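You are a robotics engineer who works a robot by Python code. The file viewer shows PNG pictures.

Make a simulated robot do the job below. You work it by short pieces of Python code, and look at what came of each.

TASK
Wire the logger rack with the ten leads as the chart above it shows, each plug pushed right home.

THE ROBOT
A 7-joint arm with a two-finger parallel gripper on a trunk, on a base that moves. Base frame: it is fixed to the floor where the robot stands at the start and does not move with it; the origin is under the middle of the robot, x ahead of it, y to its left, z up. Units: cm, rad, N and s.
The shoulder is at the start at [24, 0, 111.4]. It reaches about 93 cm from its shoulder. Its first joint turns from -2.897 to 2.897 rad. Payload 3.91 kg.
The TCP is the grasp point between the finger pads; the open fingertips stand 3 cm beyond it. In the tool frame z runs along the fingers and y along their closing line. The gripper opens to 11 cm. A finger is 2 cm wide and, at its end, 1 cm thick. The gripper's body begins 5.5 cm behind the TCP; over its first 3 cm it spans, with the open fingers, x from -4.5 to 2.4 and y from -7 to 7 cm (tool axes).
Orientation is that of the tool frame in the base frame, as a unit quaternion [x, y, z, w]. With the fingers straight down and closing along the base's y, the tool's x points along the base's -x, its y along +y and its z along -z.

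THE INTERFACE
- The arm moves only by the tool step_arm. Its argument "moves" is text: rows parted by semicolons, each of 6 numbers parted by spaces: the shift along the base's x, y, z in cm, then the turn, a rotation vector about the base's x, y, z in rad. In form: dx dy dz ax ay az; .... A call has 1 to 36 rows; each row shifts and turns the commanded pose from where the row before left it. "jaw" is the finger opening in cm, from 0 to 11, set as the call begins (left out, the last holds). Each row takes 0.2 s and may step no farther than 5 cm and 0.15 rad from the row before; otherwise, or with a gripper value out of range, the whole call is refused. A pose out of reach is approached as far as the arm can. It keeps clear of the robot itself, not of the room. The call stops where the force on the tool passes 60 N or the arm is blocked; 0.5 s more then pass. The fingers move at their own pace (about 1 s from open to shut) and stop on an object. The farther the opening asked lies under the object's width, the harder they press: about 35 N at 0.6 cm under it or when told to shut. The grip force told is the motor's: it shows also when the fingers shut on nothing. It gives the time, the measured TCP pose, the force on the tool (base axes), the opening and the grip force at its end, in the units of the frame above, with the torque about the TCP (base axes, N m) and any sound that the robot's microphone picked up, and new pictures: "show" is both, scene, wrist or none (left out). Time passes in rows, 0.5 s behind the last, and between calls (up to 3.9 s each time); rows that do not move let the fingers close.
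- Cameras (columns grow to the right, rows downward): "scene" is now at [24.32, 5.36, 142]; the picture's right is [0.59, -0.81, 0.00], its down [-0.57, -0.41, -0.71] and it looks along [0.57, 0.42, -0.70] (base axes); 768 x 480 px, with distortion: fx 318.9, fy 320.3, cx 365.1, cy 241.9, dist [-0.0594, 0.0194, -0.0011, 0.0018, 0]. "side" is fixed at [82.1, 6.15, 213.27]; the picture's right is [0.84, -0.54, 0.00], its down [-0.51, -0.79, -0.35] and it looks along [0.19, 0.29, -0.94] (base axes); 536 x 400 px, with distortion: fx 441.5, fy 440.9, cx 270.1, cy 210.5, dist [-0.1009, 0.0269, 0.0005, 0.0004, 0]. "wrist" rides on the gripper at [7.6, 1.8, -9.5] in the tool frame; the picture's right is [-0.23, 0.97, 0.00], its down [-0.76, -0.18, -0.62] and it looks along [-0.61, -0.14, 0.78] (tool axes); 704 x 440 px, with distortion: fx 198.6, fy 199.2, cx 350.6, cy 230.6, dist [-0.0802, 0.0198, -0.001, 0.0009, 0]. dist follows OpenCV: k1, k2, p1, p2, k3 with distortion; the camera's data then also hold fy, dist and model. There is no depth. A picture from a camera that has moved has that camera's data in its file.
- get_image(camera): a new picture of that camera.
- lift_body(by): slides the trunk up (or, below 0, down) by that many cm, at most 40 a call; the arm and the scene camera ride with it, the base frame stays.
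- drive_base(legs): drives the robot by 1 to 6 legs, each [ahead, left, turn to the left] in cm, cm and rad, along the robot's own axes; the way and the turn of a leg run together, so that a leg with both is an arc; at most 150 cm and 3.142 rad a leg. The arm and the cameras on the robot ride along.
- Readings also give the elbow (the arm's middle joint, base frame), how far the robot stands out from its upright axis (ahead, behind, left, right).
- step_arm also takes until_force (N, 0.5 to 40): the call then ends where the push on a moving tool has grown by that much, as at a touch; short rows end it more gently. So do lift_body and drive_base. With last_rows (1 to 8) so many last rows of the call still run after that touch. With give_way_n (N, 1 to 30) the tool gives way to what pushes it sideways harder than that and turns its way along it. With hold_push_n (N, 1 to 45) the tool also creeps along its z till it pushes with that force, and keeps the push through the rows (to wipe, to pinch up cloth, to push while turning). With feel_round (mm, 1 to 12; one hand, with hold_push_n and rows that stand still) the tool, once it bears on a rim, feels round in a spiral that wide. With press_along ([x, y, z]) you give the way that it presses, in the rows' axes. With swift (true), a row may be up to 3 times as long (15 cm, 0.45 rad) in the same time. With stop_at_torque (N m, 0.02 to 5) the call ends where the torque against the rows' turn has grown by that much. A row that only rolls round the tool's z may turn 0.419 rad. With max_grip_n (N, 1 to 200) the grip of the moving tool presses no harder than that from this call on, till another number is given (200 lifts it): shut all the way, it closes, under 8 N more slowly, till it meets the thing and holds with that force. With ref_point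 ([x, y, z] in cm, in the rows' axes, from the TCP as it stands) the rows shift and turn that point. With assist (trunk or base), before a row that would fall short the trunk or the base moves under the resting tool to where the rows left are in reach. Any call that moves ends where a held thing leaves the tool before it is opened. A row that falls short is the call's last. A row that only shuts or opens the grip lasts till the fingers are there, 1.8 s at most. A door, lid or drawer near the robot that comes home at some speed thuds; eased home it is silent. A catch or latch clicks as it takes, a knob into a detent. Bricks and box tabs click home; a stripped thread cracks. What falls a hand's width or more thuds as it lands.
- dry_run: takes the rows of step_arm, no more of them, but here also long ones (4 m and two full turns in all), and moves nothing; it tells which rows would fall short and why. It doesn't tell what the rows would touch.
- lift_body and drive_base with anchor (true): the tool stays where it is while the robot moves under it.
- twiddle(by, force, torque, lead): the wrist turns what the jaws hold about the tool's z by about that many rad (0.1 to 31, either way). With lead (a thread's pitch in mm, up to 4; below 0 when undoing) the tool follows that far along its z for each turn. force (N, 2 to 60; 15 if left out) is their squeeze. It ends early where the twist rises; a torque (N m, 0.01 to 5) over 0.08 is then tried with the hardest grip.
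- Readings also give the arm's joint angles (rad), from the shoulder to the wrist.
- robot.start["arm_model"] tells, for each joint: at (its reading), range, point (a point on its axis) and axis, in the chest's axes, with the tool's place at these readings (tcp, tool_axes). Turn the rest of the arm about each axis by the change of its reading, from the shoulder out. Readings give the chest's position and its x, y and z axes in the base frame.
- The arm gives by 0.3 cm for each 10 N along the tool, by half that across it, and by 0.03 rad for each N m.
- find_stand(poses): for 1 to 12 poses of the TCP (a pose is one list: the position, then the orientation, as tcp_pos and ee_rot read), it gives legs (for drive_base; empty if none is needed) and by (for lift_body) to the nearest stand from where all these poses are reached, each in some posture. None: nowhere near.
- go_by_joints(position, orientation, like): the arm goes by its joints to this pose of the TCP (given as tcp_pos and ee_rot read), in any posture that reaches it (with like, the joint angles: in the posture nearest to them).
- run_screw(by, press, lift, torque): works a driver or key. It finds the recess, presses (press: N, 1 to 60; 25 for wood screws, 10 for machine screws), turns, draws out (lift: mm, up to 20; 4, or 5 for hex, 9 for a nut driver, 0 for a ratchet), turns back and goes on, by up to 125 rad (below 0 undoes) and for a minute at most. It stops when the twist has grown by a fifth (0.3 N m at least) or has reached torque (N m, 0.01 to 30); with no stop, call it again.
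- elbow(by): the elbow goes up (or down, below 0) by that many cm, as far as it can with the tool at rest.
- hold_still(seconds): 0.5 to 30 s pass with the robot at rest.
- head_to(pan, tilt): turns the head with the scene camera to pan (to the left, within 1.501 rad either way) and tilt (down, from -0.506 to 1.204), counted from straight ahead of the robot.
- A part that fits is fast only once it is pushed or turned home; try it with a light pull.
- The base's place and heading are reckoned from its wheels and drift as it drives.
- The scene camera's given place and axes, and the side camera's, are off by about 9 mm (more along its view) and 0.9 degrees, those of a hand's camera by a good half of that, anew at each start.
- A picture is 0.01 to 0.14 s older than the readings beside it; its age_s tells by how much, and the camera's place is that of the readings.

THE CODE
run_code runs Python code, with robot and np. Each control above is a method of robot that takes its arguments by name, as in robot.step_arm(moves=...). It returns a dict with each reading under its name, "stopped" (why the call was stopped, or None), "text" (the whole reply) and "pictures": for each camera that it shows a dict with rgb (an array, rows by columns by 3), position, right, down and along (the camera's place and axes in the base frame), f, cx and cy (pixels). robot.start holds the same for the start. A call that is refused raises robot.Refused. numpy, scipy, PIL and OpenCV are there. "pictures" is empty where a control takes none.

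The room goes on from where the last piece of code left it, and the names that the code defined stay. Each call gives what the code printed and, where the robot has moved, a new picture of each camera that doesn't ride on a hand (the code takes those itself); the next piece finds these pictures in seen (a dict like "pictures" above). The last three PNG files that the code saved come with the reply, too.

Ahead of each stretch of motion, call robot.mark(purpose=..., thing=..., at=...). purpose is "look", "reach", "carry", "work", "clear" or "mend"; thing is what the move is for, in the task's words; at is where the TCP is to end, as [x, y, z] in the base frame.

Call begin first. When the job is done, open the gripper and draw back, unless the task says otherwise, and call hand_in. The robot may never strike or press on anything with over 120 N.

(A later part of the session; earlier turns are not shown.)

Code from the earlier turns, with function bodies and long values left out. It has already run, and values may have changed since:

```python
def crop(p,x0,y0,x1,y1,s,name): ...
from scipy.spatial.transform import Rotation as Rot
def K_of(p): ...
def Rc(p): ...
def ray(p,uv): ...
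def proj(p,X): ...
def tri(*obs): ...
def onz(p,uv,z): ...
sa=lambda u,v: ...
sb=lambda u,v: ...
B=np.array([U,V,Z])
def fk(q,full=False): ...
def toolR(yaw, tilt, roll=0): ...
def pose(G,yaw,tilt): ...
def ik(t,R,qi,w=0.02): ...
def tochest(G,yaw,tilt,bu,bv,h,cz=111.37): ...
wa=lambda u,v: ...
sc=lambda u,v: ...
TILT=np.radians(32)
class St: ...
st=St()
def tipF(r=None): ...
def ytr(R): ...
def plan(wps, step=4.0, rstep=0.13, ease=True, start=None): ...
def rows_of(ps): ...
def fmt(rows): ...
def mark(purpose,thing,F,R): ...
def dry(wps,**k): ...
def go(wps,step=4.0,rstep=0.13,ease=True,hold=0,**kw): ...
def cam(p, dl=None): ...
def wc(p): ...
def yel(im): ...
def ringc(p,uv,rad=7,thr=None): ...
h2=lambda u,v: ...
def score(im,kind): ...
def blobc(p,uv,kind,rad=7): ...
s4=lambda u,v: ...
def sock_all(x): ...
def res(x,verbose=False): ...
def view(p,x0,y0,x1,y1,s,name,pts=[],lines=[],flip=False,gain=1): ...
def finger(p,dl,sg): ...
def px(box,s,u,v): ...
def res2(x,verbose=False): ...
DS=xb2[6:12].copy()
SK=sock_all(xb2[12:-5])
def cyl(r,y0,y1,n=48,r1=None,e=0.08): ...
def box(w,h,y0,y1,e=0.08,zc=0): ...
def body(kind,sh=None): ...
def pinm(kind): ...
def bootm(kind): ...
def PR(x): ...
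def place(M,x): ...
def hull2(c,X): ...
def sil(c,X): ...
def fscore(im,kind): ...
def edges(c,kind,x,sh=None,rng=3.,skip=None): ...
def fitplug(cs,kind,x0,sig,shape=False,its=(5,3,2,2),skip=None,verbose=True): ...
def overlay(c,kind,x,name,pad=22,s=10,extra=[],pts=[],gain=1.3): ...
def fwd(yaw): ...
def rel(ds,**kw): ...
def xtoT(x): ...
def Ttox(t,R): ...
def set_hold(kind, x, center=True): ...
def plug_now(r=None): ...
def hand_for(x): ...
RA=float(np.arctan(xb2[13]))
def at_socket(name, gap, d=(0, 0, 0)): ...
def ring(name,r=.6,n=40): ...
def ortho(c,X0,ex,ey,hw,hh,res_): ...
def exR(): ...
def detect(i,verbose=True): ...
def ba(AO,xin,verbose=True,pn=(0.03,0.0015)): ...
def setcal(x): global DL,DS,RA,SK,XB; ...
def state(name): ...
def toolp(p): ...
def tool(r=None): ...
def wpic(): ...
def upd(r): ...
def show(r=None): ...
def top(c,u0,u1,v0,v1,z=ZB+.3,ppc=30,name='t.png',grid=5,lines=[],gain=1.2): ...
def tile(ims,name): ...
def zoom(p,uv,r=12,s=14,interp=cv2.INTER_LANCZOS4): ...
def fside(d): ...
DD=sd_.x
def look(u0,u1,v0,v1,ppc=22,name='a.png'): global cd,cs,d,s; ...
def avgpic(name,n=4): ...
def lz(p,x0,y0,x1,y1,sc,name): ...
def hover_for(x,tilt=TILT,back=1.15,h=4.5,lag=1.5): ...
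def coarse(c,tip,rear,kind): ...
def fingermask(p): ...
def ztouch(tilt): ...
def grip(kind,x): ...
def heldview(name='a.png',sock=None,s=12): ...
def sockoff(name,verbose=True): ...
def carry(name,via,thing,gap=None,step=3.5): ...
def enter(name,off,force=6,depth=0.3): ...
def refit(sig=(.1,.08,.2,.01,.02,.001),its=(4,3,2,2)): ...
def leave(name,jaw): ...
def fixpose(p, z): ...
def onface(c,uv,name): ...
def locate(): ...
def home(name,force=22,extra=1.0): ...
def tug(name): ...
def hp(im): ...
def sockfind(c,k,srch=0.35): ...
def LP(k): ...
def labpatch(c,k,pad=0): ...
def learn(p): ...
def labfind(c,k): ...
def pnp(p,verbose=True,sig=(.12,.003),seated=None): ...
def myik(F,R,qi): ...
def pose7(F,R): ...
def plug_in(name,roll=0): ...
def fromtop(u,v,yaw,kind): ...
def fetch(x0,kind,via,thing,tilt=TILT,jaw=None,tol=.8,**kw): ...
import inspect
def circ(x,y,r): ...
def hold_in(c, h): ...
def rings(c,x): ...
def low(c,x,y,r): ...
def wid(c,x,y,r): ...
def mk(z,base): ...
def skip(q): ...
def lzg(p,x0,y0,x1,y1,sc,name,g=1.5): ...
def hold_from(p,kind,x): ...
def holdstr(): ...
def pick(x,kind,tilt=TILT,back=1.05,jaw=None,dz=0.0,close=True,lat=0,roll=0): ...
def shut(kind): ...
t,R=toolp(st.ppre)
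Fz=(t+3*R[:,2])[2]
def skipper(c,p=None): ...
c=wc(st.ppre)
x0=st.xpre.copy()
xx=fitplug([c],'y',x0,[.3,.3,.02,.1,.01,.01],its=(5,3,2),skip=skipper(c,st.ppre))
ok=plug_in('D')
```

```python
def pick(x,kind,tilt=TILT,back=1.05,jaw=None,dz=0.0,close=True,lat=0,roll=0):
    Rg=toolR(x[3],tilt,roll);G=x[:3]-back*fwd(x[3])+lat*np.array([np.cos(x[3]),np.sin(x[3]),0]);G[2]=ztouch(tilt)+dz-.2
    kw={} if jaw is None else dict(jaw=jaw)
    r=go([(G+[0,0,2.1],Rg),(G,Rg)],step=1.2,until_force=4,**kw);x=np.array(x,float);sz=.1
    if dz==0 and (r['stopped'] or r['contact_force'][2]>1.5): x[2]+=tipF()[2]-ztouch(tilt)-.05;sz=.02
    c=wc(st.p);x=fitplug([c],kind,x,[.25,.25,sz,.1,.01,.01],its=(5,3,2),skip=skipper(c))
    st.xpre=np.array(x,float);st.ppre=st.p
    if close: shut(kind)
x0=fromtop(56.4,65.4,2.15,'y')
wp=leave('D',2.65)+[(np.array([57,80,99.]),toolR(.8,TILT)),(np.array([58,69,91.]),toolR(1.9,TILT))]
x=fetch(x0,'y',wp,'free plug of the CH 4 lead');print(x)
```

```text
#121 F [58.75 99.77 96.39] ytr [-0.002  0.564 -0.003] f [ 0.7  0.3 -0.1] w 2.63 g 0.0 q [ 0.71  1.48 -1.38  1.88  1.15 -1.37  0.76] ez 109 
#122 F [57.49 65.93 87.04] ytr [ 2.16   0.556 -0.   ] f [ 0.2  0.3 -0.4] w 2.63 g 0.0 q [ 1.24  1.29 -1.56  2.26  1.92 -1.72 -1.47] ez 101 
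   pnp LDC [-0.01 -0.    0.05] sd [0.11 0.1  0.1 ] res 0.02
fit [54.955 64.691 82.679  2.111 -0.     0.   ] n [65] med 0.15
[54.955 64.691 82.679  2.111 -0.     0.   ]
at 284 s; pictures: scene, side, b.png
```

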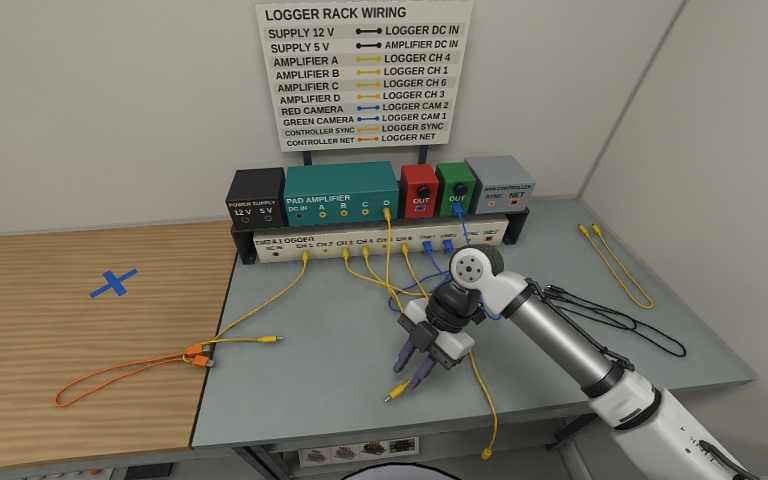

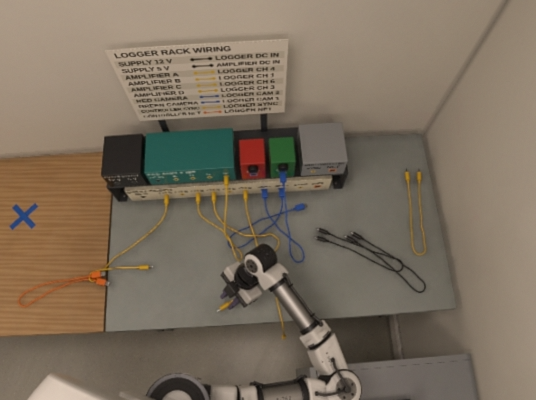

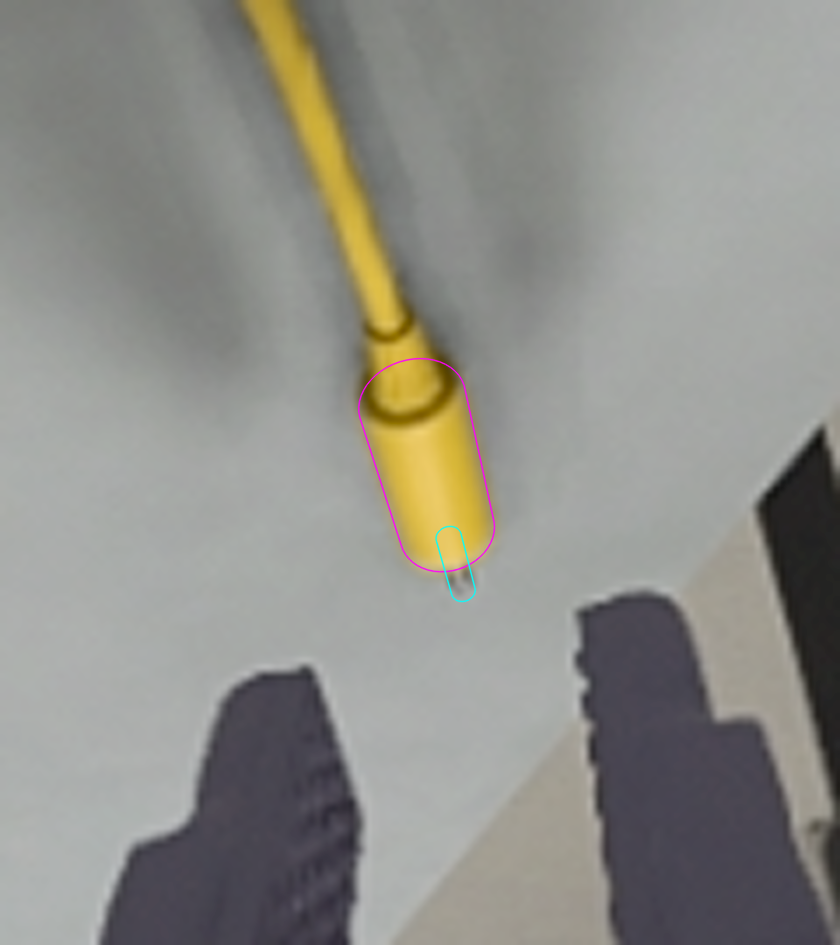

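```python
pick(x,'y')
F0=tipF();Rp=tool()[1]
carry('A',[(F0+[-.8,0,2.5],Rp),(np.array([44,68,86.5]),toolR(1.4,TILT)),(np.array([41,81,92.]),toolR(.55,TILT)),(np.array([43.5,91,96.5]),toolR(.1,TILT))],'yellow lead',step=3.8)
locate();refit();print(holdstr());state('A');heldview('a.png','A')
```

```text
#123 F [55.88 65.25 82.44] ytr [ 2.108  0.557 -0.001] f [-0.   0.1  1.4] w 2.63 g 0.1 q [ 1.28  1.23 -1.69  2.28  1.79 -1.65 -1.45] ez 99 ['stopped in row 6: the force on the tool changed by as much a']
fit [54.852 64.609 82.586  2.107  0.001  0.   ] n [71] med 0.18
#124 F [55.88 65.25 82.45] ytr [ 2.108  0.557 -0.   ] f [-0.1  0.3  0.2] w 1.17 g 35.2 q [ 1.28  1.23 -1.69  2.28  1.79 -1.65 -1.45] ez 99 
   hold [0.   1.21 0.14]
#125 F [44.   69.23 87.01] ytr [1.343 0.56  0.01 ] f [-0.5  0.6 -0.2] w 1.17 g 34.6 q [ 1.15  1.2  -1.62  2.56  1.52 -1.32 -0.35] ez 98 ['out of reach, approached as far as the arm can: row 8 (row 8']
   plug-socket: du -1.614 gap 31.194 dz -9.386 ang [1.333 0.004 0.01 ]
   pnp A B LDC ch1* CH2 ch2* ch3* [ 0.05 -0.13  0.03] sd [0.08 0.06 0.08] res 0.2
   refit delta [ 0.058  0.077 -0.005  0.008 -0.003 -0.   ]
[0.09 1.17 0.14]
   plug-socket: du -1.508 gap 31.251 dz -9.358 ang [ 1.342 -0.001  0.009]
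at 289 s; pictures: scene, side, a.png
```

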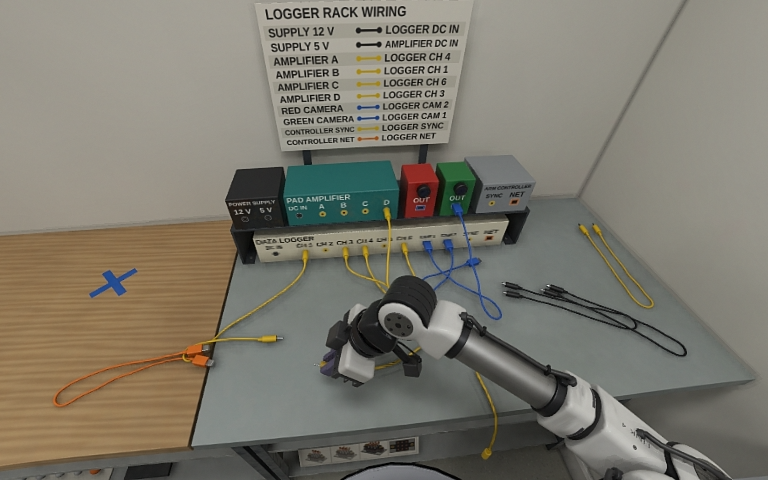

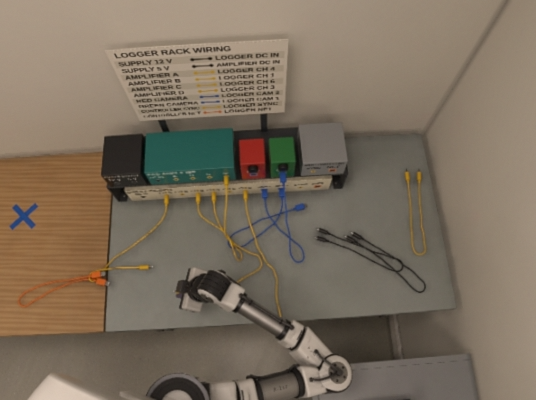

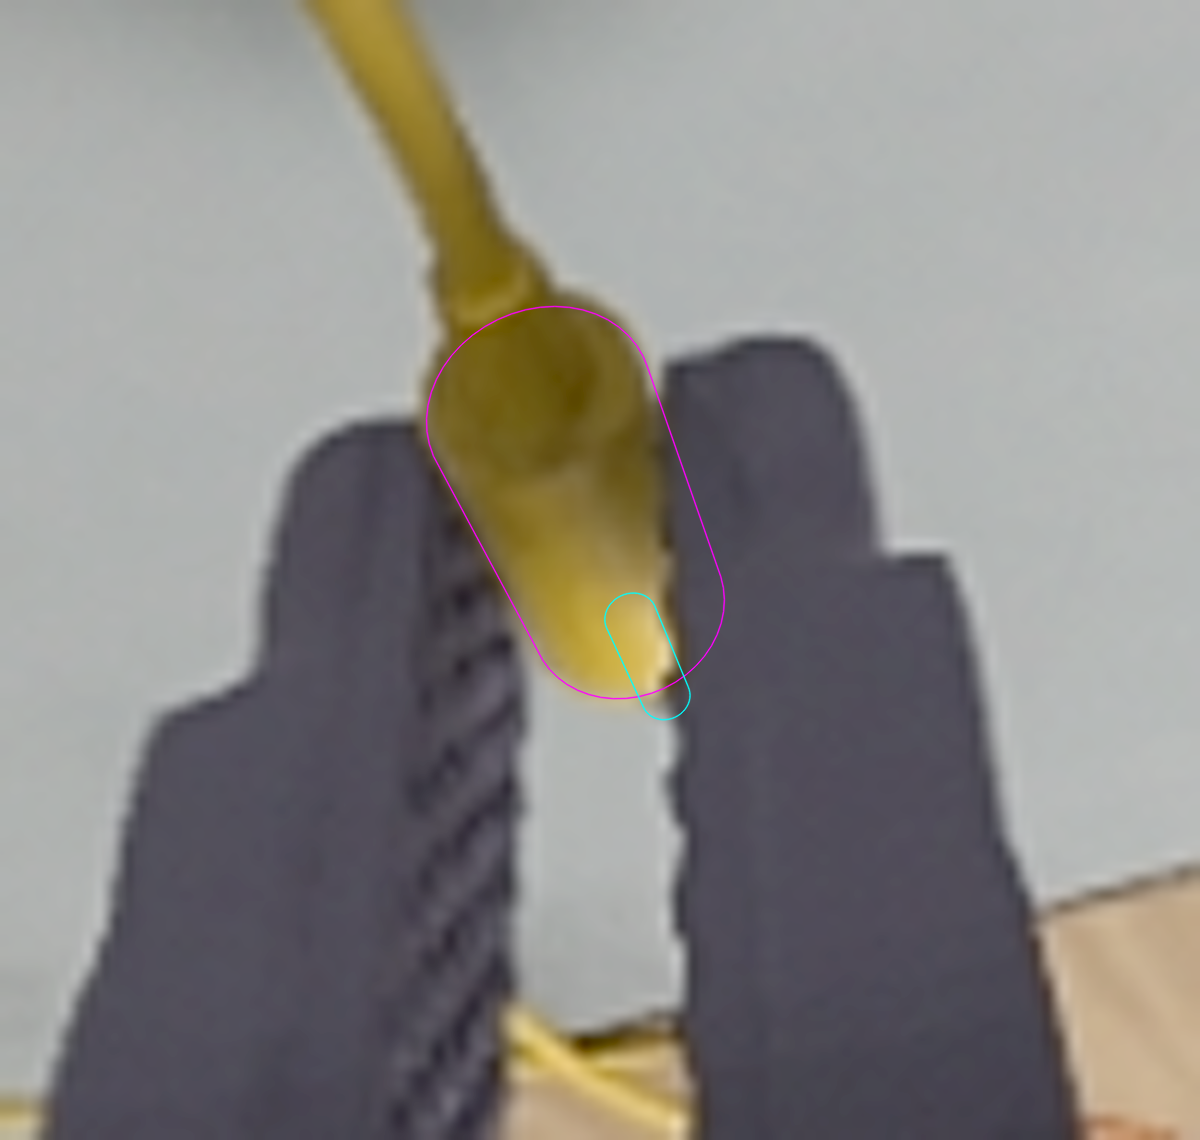

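```python
print([l for l in st.r['text'].split('\n') if 'reach' in l])
carry('A',[(np.array([42.5,75,89.]),toolR(1.1,TILT)),(np.array([42,84,93.5]),toolR(.55,TILT)),(np.array([43.7,91.5,96.5]),toolR(.1,TILT))],'yellow lead',step=3.8)
locate();refit();print(holdstr());state('A');heldview('a.png','A')
```

```text
['out of reach, approached as far as the arm can: row 8 (row 8: joint 4 at its end (1 is at the shoulder); short by 0.8 cm and 0.07 rad)']
#126 F [43.83 97.25 96.42] ytr [ 0.002  0.562 -0.001] f [-0.3  0.9 -0.4] w 1.17 g 34.7 q [ 0.42  1.4  -1.32  1.98  1.   -1.6   1.04] ez 106 
   plug-socket: du -0.247 gap 2.290 dz 0.023 ang [-0.     0.002 -0.001]
   pnp ADC adc* C c* d* RED red* green* SYNC NET LDC ldc* ch1* CH2 ch2* ch3* ch4* CH5 ch5* ch6* LSYNC LNET [ 0.02  0.03 -0.03] sd [0.01 0.01 0.01] res 1.0
   refit delta [ 0.013 -0.028 -0.046  0.003  0.003 -0.   ]
[0.1  1.14 0.1 ]
   plug-socket: du -0.218 gap 2.292 dz -0.058 ang [ 0.003  0.004 -0.   ]
at 292 s; pictures: scene, side, a.png
```

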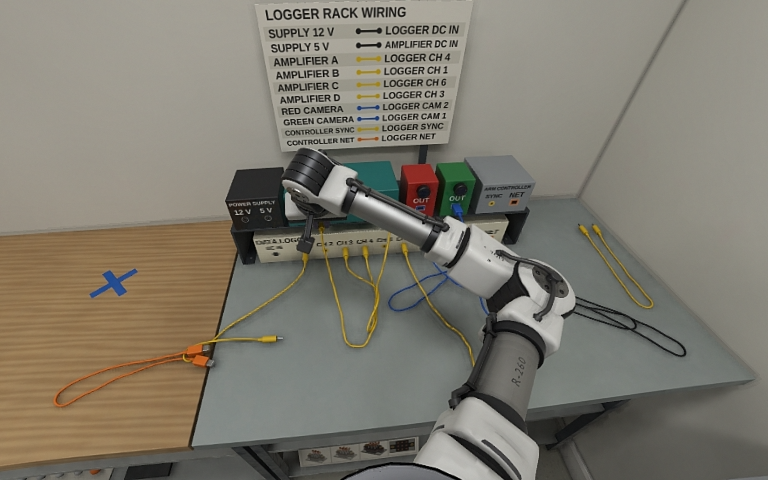

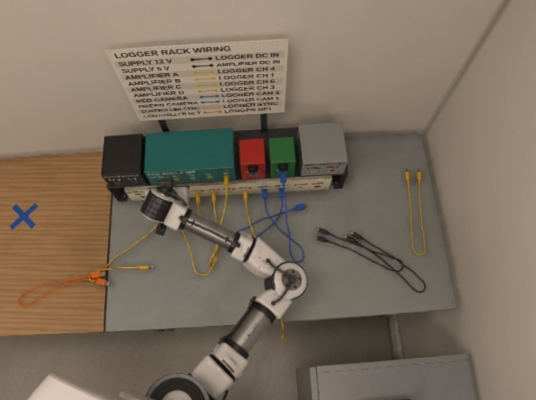

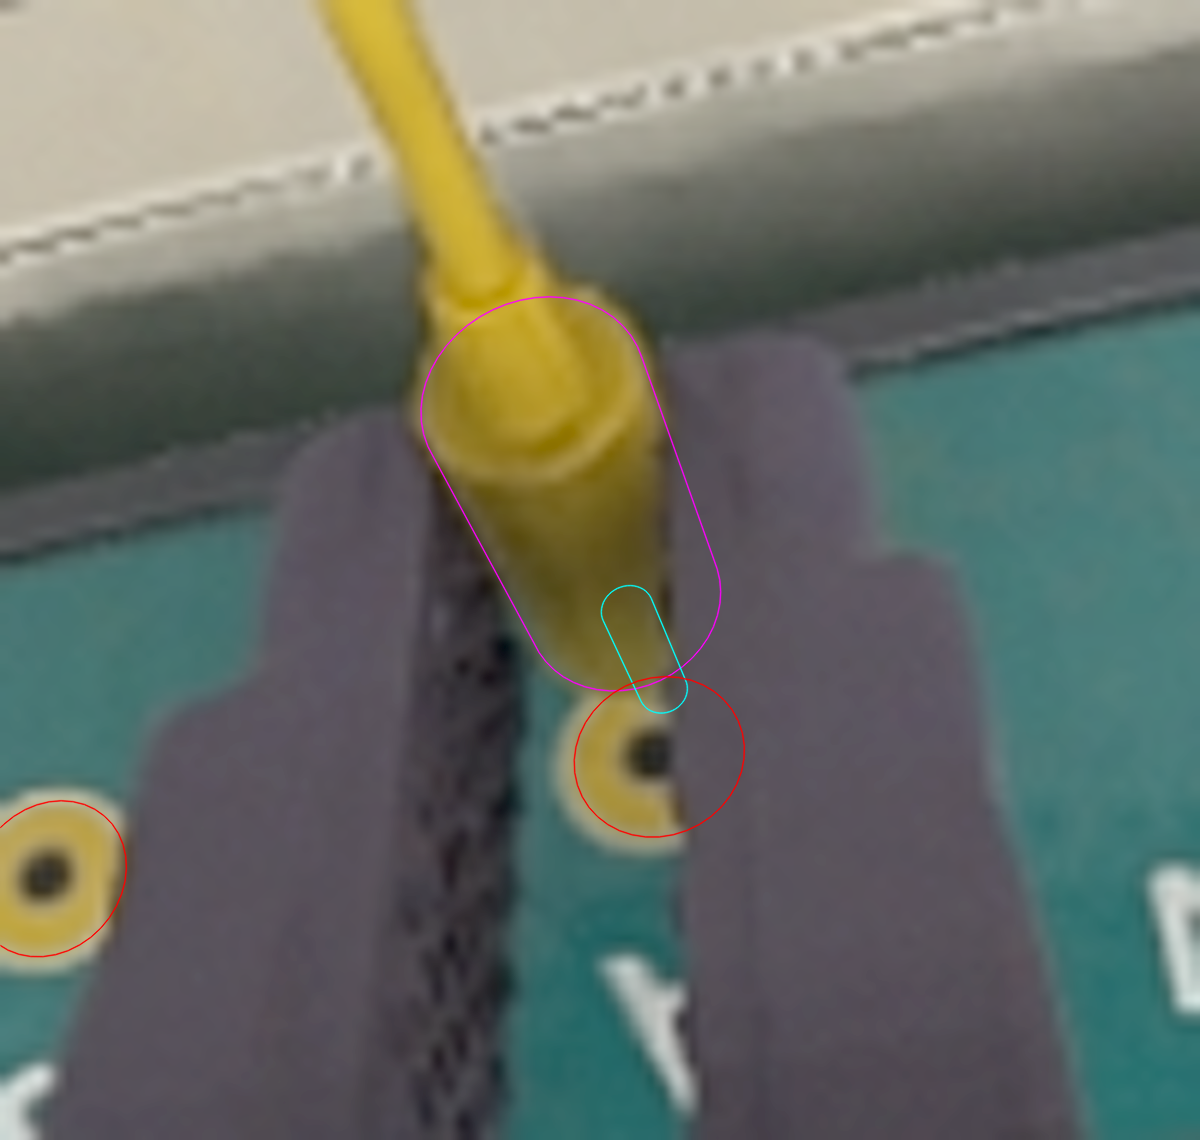

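```python
c=wc(st.p)
def onface(c,uv,name):
    o,d_=ray(c,uv);n=fwd(RA);return o+d_*((SK[name]-o)@n)/(d_@n)
for n,q in (('A',(652,758)),('B',(45,876))):
    uv=np.array(q)/12+[300,150]-.5+1/24;print(n,onface(c,uv,n)-SK[n],SK[n])
SK['A']=SK['A']+[.05,0,0]
learn(st.p)
ok=plug_in('A');print(ok);heldview('a.png','A')
look(25,90,55,102,ppc=20,name='b.png')
```

```text
A [0.047 0.    0.011] [ 44.136 100.713  96.54 ]
B [ 0.027  0.    -0.018] [ 49.048 100.761  96.54 ]
   plug-socket: du -0.268 gap 2.291 dz -0.058 ang [ 0.003  0.004 -0.   ]
#127 F [44.12 97.83 96.42] ytr [0.005 0.562 0.   ] f [-0.3  0.1  0.3] w 1.17 g 35.1 q [ 0.42  1.41 -1.32  1.96  1.02 -1.59  1.04] ez 106 
   pnp 12v* 5v* ADC adc* C c* d* RED red* green* SYNC sync* LDC ldc* ch1* CH2 ch2* ch3* ch4* CH5 ch5* ch6* LSYNC [-0.06 -0.06  0.04] sd [0.01 0.01 0.01] res 0.98
   plug-socket: du -0.049 gap 1.801 dz 0.018 ang [ 0.005  0.005 -0.   ]
#128 F [44.03 99.1  96.47] ytr [0.002 0.561 0.001] f [-0.1  0.3 -0.3] w 1.17 g 35.1 q [ 0.4   1.41 -1.32  1.92  1.01 -1.57  1.01] ez 106 ['stopped in row 10: the force on the tool changed by as much ']
   pnp 12v* 5v* ADC adc* B C c* d* RED red* green* SYNC LDC ldc* ch1* CH2 ch2* ch3* ch4* CH5 ch5* ch6* LSYNC [ 0.05  0.03 -0.1 ] sd [0.01 0.01 0.01] res 1.07
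   plug-socket: du -0.013 gap 0.446 dz -0.071 ang [ 0.005  0.005 -0.   ]
   plug-socket: du -0.013 gap 0.446 dz -0.071 ang [ 0.005  0.005 -0.   ]
#129 F [44.06 99.74 96.34] ytr [ 0.01   0.552 -0.003] f [-0.5 -4.3  2. ] w 1.17 g 34.7 q [ 0.39  1.41 -1.31  1.89  1.02 -1.57  0.99] ez 106 ['heard: snap', 'stopped in row 9: the force on the tool changed by as much a']
#130 F [44.15 99.71 96.32] ytr [ 0.006  0.566 -0.001] f [-2.4  5.4  0.2] w 1.17 g 34.9 q [ 0.4   1.4  -1.31  1.9   1.   -1.57  1.  ] ez 106 
   pnp 12v* 5v* ADC adc* B C c* d* RED red* green* LDC ldc* ch1* CH2 ch2* ch3* ch4* CH5 ch5* ch6* LSYNC [-0.08 -0.07  0.05] sd [0.01 0.01 0.01] res 1.1
   plug-socket: du -0.023 gap -0.065 dz -0.075 ang [0.007 0.009 0.   ]
    A ['heard: snap'] pull 5.4 gap -0.07
True
at 299 s; pictures: scene, side, a.png, b.png
```

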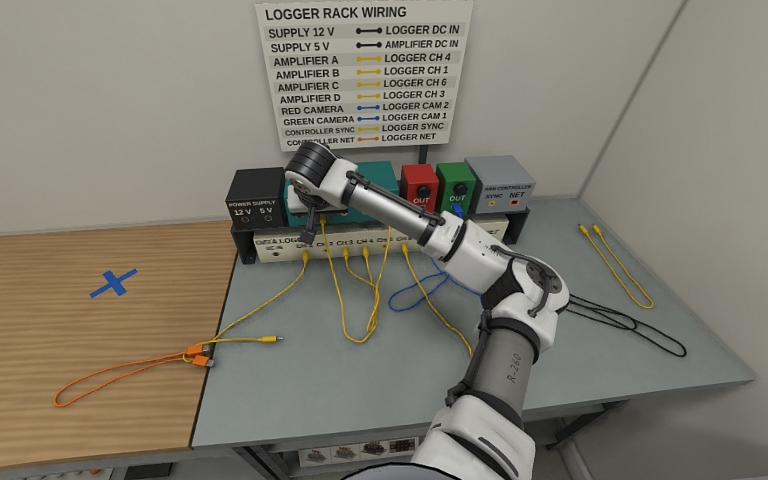

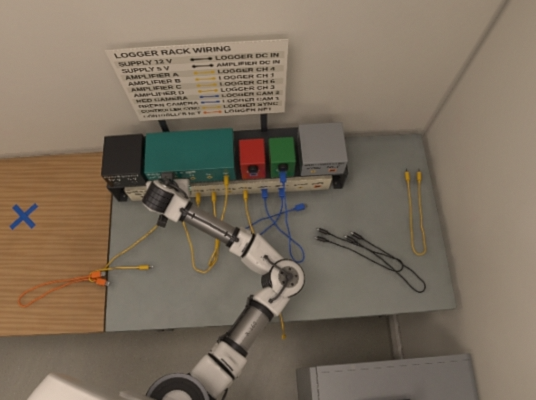

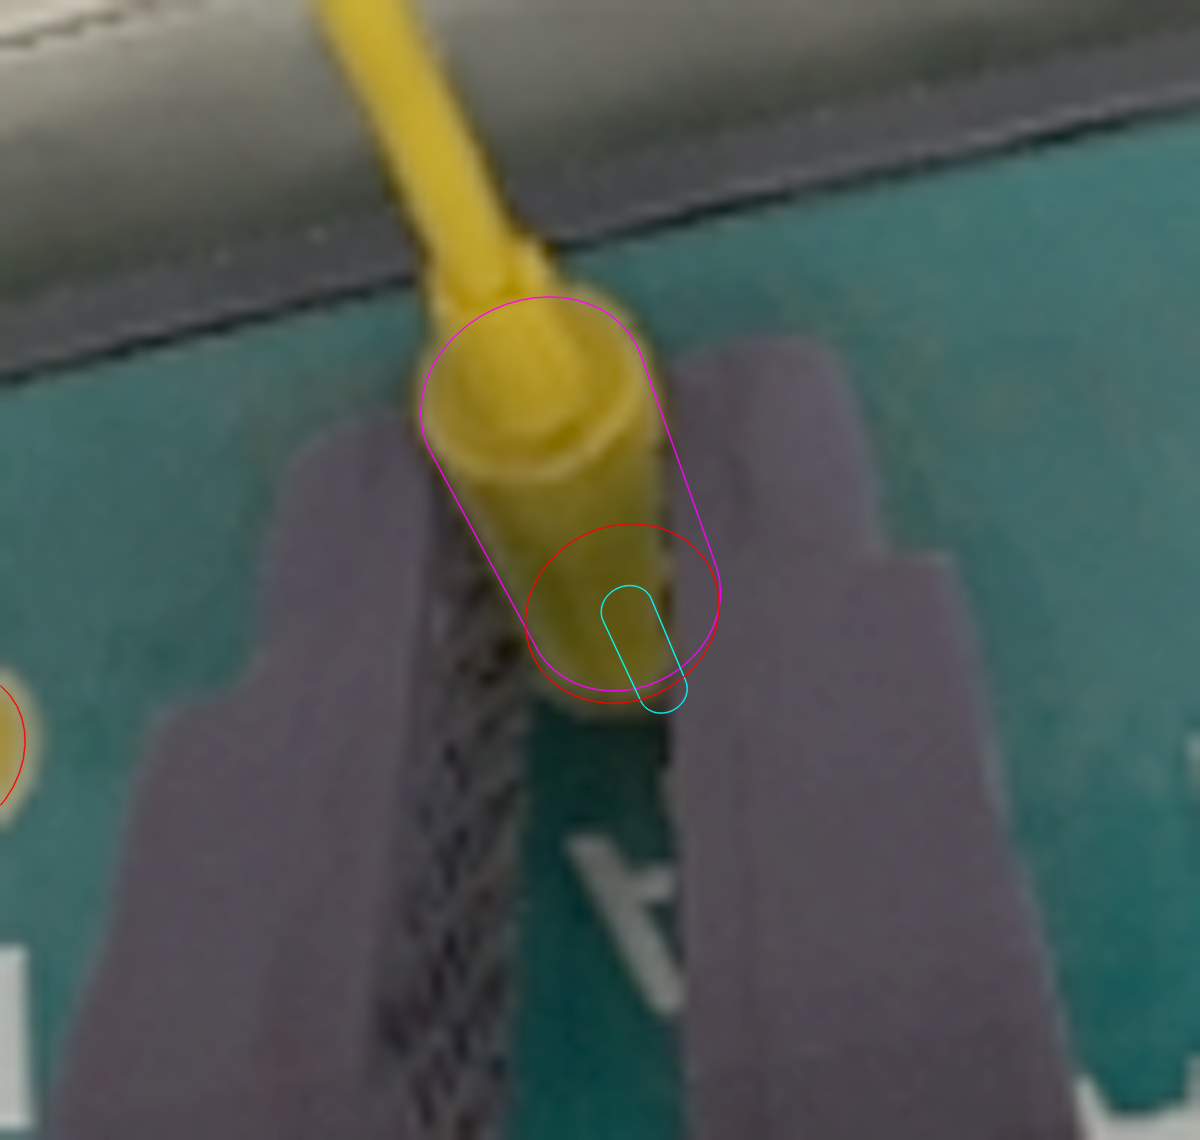

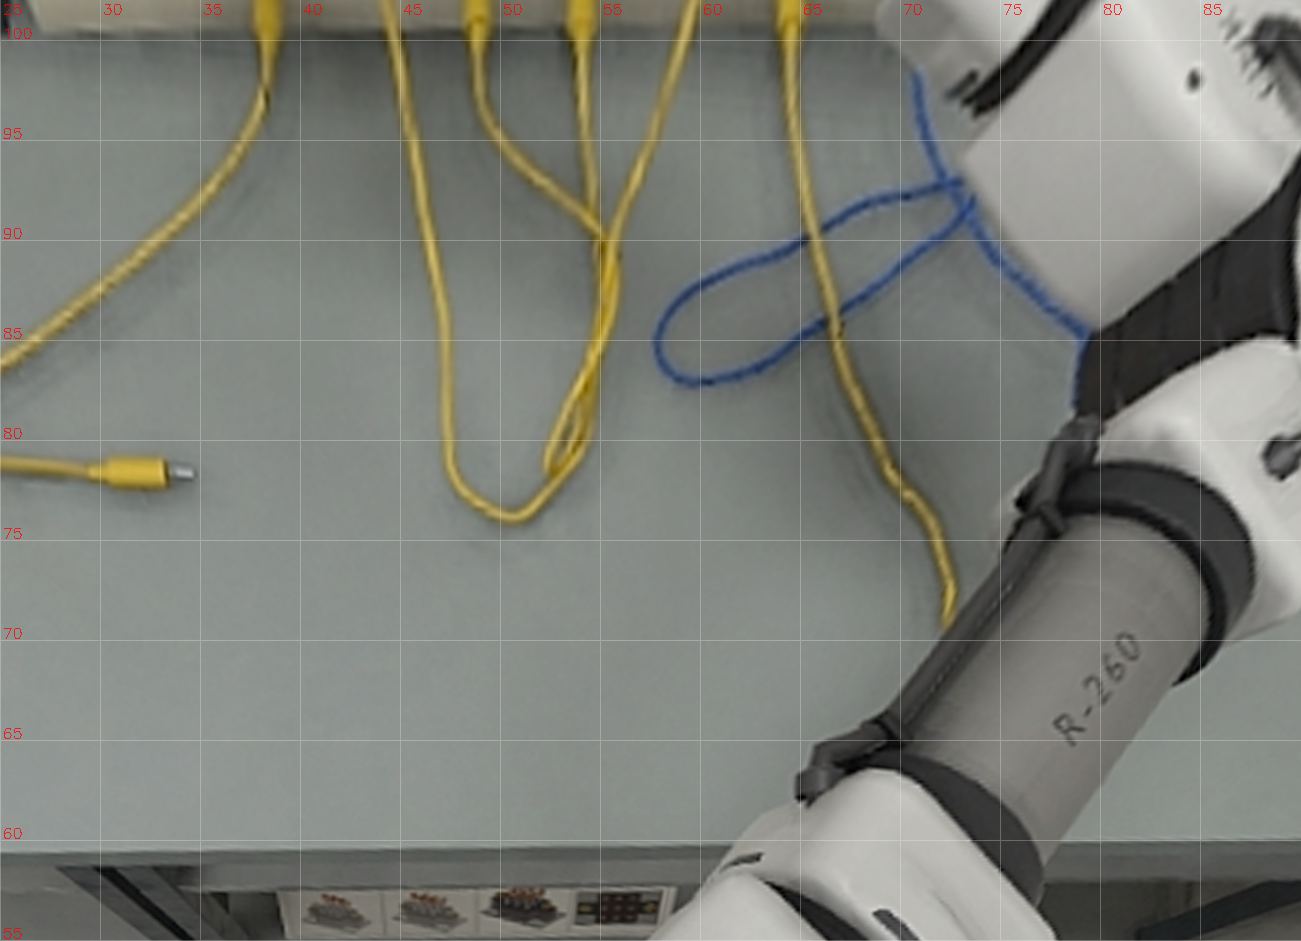

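```python
def tug(name):
    f=fwd(RA);push=-(B@np.array(st.r['contact_force']))@f;b=max(push,0)*0.039+0.105
    r=rel([-b/2*f,-b/2*f,0*f,0*f]);locate();g1=state(name)[1];return round((B@np.array(r['mean force']))@f,1),round(g1,2)
s=avgpic('scene',10);d=avgpic('side',10);cs,cd=cam(s,DS),cam(d,DD)
lzg(s,150,325,240,380,15,'a.png',1.1);lzg(d,70,255,125,295,22,'b.png',1.1)
# older wrist pictures that saw the wrap from close by
L=[]
for i,p in enumerate(st.W):
    c=wc(p);X=np.array([[15.5,76,82.5]]);o=ray(c,(350,230));dd=X[0]-o[0]
    if dd@o[1]>0.4*np.linalg.norm(dd):
        q=proj(c,X)[0]
        if 10<q[0]<694 and 10<q[1]<430: L.append((i,round(np.linalg.norm(dd)),q.round()))
print([l for l in L if l[1]<32])
```

```text
[(16, 29, array([551.,  62.])), (20, 25, array([465., 226.])), (21, 23, array([479., 239.])), (22, 23, array([482., 245.])), (23, 23, array([482., 246.]))]
at 299 s; pictures: a.png, b.png
```

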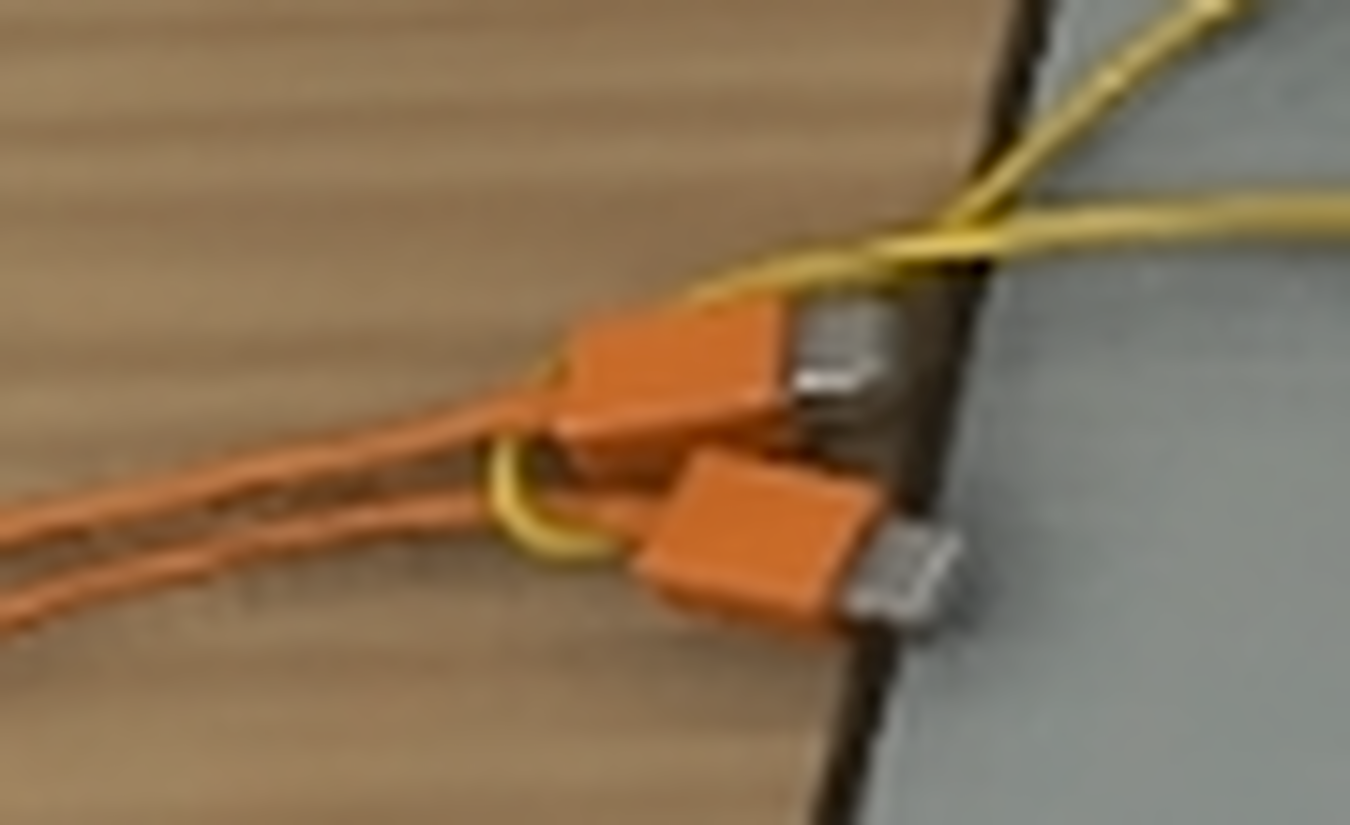

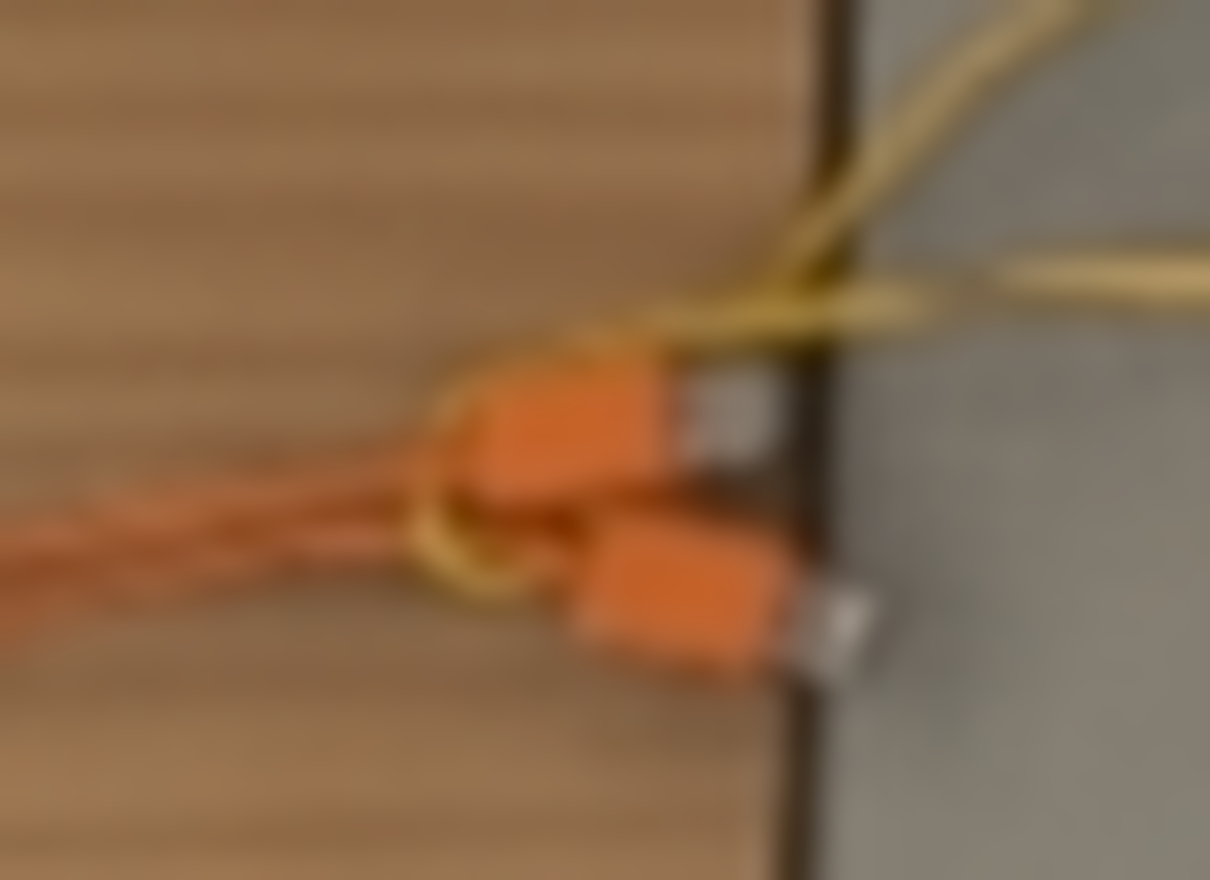

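```python
x0=coarse(cs,(277.5,339.3),(262.5,339.4),'y');print(x0)
x0=fromtop(31.8,78.3,-1.6,'y')
F0,R0=tipF(),tool()[1];f=fwd(RA)
pre=[(F0-1.0*f+[0,0,1.8],R0),(F0-6*f+[0,0,4.5],R0),(np.array([36,84,98.]),toolR(-.7,TILT))]
for yaw in (-1.6,-1.45):
    x0[3]=yaw;H=hover_for(x0);G=x0[:3]-1.05*fwd(yaw);G[2]=82.4
    print(yaw,dry(pre+[H,(G,H[1]),(G+[-1,-2,5],H[1]),(np.array([25,64,89.]),toolR(-1.5,TILT))]))
print(robot.start['arm_model'][6] if isinstance(robot.start['arm_model'],list) else robot.start['arm_model'].keys())
```

```text
[33.478 77.919 82.68  -1.644  0.     0.   ]
-1.6 would fall short: row 16, 17, 18, 19, 20, 21, 22 (row 16: joint 2, 7 at its end (1 is at the shoulder); short by 2.0 cm and 0.035 rad; the last pose is in reach with the trunk moved by -10.0 cm; with assist the robot looks for a place from which the rows are in reach)
-1.45 would fall short: row 17, 18, 19, 20, 21 (row 17: joint 2, 7 at its end (1 is at the shoulder); short by 2.5 cm and 0.017 rad; the last pose is in reach with the trunk moved by -10.0 cm; with assist the robot looks for a place from which the rows are in reach)
dict_keys(['at', 'range', 'point', 'axis', 'slides', 'tcp', 'tool_axes'])
at 299 s; pictures: scene, side
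```

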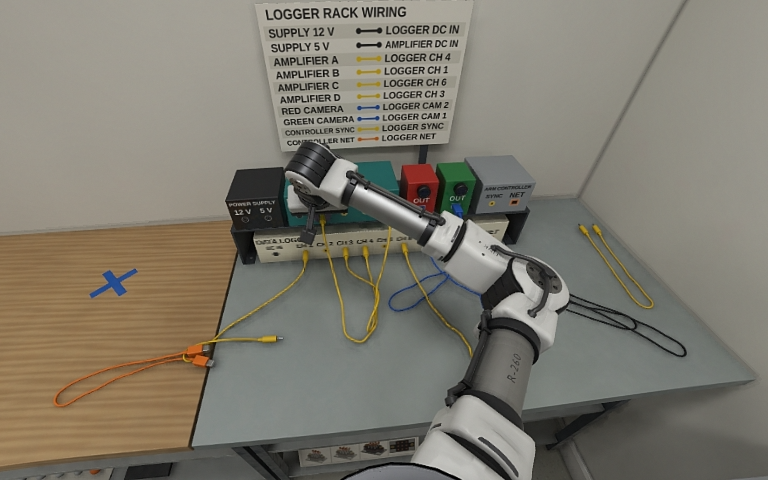

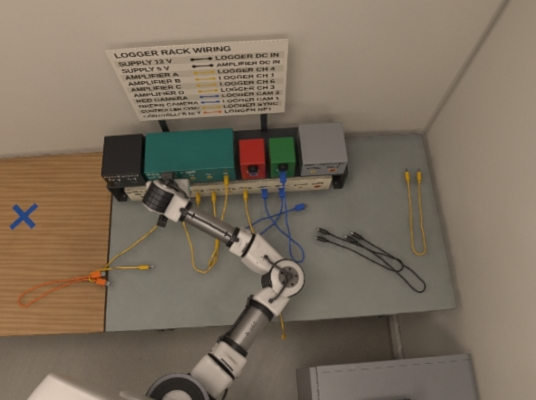

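```python
print(robot.start['arm_model']['range'],robot.start['arm_model']['slides'])
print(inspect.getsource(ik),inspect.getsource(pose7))
x0[3]=-1.6;G=x0[:3]-1.05*fwd(-1.6);G[2]=82.4;Rg=toolR(-1.6,TILT)
rng=np.random.default_rng(0);S=[]
for i in range(150):
    qi=np.array([rng.uniform(-1,2),rng.uniform(-1.8,1.8),rng.uniform(-2.8,2.8),rng.uniform(.5,2.4),rng.uniform(-2.8,2.8),rng.uniform(-2,2),rng.uniform(-2.8,2.8)])
    q,e=myik(G,Rg,qi)
    if np.max(np.abs(e))<.02: S.append(q)
S=np.array(S);S=S[S[:,1]>0];print(np.round(S[np.lexsort((S[:,2],S[:,5]>0))],2));print(st.r['joint angles'])
```

```text
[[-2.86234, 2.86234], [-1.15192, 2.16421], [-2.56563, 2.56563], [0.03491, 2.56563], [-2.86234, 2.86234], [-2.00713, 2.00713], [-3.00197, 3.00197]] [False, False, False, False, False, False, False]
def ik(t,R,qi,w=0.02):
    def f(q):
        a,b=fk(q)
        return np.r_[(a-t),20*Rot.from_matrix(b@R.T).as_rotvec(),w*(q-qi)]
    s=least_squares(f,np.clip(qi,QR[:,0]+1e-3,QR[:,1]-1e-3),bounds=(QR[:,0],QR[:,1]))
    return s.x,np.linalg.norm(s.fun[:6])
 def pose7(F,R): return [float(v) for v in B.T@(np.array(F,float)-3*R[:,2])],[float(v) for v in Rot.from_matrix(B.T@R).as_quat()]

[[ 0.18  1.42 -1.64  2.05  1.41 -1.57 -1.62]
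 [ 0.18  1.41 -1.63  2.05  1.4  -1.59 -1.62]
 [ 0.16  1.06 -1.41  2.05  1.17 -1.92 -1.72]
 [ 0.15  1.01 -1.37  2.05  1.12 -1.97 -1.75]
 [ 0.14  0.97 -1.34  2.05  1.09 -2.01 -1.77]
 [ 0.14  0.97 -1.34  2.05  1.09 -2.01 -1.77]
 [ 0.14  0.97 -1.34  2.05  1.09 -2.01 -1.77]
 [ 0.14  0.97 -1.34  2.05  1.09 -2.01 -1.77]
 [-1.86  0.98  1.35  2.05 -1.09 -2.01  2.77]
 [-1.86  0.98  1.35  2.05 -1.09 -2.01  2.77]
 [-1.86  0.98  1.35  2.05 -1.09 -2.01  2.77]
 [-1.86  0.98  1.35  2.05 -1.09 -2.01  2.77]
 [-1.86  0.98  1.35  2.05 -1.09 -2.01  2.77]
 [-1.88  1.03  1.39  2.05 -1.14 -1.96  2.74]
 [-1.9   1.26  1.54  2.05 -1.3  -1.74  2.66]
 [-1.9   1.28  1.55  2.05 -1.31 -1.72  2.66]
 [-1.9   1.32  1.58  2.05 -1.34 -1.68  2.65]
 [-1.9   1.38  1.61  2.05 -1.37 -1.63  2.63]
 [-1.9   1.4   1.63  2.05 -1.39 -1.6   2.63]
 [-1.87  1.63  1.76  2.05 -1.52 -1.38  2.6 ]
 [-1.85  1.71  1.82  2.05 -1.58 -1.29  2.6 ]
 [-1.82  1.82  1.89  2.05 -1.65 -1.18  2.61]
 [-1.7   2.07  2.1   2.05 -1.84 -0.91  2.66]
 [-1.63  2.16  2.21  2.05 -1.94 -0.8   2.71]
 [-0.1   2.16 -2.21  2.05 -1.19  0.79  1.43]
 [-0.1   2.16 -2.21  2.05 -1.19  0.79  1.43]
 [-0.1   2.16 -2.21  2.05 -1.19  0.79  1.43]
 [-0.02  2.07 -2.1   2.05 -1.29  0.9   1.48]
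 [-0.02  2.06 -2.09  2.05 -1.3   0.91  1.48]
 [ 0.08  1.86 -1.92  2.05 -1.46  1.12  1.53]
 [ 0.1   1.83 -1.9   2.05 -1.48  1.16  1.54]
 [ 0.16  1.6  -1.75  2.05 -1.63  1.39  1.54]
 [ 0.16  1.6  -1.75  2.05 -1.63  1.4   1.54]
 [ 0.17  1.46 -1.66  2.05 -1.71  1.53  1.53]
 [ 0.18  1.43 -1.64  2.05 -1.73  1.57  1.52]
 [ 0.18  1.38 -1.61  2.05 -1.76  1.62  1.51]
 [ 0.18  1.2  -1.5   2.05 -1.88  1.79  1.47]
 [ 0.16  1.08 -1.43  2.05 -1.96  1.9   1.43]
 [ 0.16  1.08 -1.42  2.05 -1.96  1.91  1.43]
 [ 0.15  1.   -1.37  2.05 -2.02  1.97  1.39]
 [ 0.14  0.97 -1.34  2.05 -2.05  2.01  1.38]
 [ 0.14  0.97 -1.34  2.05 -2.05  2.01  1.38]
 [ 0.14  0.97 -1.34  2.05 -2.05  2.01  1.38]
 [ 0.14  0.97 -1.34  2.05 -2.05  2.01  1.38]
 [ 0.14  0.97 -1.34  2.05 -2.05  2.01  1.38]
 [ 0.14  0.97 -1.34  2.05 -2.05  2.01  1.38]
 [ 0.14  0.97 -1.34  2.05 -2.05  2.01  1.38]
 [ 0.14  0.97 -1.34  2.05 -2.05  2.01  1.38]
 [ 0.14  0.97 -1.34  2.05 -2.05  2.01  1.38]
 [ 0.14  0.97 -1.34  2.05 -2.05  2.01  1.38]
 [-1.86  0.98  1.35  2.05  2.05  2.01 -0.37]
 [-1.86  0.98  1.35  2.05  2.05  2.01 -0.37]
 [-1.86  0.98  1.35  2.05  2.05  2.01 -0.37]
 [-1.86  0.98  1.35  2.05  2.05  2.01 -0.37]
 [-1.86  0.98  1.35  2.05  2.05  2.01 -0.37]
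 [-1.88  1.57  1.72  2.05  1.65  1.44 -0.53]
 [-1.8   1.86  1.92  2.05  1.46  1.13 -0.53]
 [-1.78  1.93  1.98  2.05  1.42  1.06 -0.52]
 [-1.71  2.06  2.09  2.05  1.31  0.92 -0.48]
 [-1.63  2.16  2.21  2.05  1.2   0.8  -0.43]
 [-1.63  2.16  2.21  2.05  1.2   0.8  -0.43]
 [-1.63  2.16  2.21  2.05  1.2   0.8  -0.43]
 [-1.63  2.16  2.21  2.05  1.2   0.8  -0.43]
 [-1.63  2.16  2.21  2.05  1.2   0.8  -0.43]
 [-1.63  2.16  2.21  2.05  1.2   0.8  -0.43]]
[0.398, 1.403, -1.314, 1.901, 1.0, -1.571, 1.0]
at 299 s; pictures: none, as the robot has not moved
```

```python
def trace(wps,q0=None,every=3,**k):
    q=np.array(st.r['joint angles'] if q0 is None else q0);out=[]
    for i,(t,R) in enumerate(plan(wps,**k)):
        q,e=myik(t+3*R[:,2],R,q)
        if i%every==0 or e>.05: print(i,np.round(t+3*R[:,2],1),np.round(ytr(R)[0],2),np.round(q,2),round(e,2))
    return q
H=hover_for(x0);print(x0,G)
trace(pre+[H,(G,H[1])],every=2)
```

```text
[33.139 78.261 82.68  -1.6    0.     0.   ] [32.09  78.292 82.4  ]
0 [44.1 99.6 96.4] 0.01 [ 0.14  1.38 -1.12  1.44  1.29 -1.98  2.37] 0.0
2 [44.1 95.8 99.7] 0.01 [ 0.22  1.44 -1.13  1.58  1.43 -2.01  2.48] 0.0
4 [ 42.1  91.2 100.1] -0.17 [ 0.24  1.44 -1.15  1.74  1.51 -2.01  2.81] 0.0
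5 [40.6 89.5 99.6] -0.3 [ 0.23  1.43 -1.15  1.8   1.52 -2.01  3.  ] 0.17
6 [39.1 87.7 99.1] -0.43 [ 0.22  1.39 -1.14  1.8   1.51 -2.01  3.  ] 3.46
7 [37.7 86.  98.6] -0.56 [ 0.2   1.34 -1.12  1.81  1.48 -2.01  3.  ] 6.71
8 [36.3 84.3 98. ] -0.68 [ 0.19  1.25 -1.08  1.85  1.41 -2.01  3.  ] 9.83
9 [35.3 83.3 96.6] -0.81 [ 0.19  1.04 -0.99  1.95  1.2  -2.01  3.  ] 12.26
10 [34.5 82.5 95.1] -0.94 [ 0.04  0.57 -0.76  2.2   0.63 -2.01  3.  ] 13.78
12 [33.  80.9 91.9] -1.2 [-1.76  1.26  1.26  2.01 -1.4  -1.98  2.21] 0.0
14 [31.4 79.3 88.8] -1.45 [-1.84  1.23  1.33  2.03 -1.35 -1.93  2.53] 0.0
16 [31.6 78.3 83.9] -1.6 [-1.89  1.18  1.45  2.05 -1.27 -1.85  2.69] 0.0
at 299 s; pictures: none, as the robot has not moved
```

```python
_AM=robot.start['arm_model']
def fk(q):
    A=_AM;t=np.array(A['tcp'],float);R=np.array(A['tool_axes'],float).T
    for i in range(6,-1,-1):
        Q=Rot.from_rotvec(np.array(A['axis'][i])/np.linalg.norm(A['axis'][i])*(q[i]-A['at'][i])).as_matrix();p=np.array(A['point'][i]);t=p+Q@(t-p);R=Q@R
    return t,R
print(myik(tipF(),tool()[1],st.r['joint angles']))
trace(pre+[H,(G,H[1])],every=2)
```

```text
(array([ 0.396,  1.402, -1.316,  1.899,  0.998, -1.569,  0.998]), np.float64(8.591152609182848e-08))
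0 [44.1 99.6 96.4] 0.01 [ 0.4   1.4  -1.32  1.9   1.   -1.57  1.  ] 0.0
2 [44.1 95.8 99.7] 0.01 [ 0.43  1.44 -1.26  2.02  1.06 -1.65  1.05] 0.0
4 [ 42.1  91.2 100.1] -0.17 [ 0.37  1.46 -1.26  2.13  1.06 -1.82  1.36] 0.0
6 [39.1 87.7 99.1] -0.43 [ 0.23  1.48 -1.3   2.15  1.06 -2.01  1.74] 0.0
8 [36.3 84.3 98. ] -0.68 [ 0.11  1.65 -1.43  2.12  1.26 -2.01  2.19] 0.0
10 [34.5 82.5 95.1] -0.94 [ 0.01  1.69 -1.54  2.04  1.38 -2.01  2.52] 0.0
12 [33.  80.9 91.9] -1.2 [-0.09  1.68 -1.63  1.95  1.47 -2.01  2.8 ] 0.0
14 [31.4 79.3 88.8] -1.45 [-0.16  1.63 -1.68  1.84  1.55 -2.01  3.  ] 1.0
15 [30.8 78.5 87. ] -1.57 [-0.18  1.58 -1.68  1.76  1.56 -2.01  3.  ] 2.85
16 [31.6 78.3 83.9] -1.6 [-0.15  1.49 -1.69  1.76  1.48 -2.01  3.  ] 3.2
17 [32.1 78.3 82.4] -1.6 [-0.13  1.45 -1.7   1.77  1.43 -2.01  3.  ] 3.07
at 299 s; pictures: none, as the robot has not moved
```

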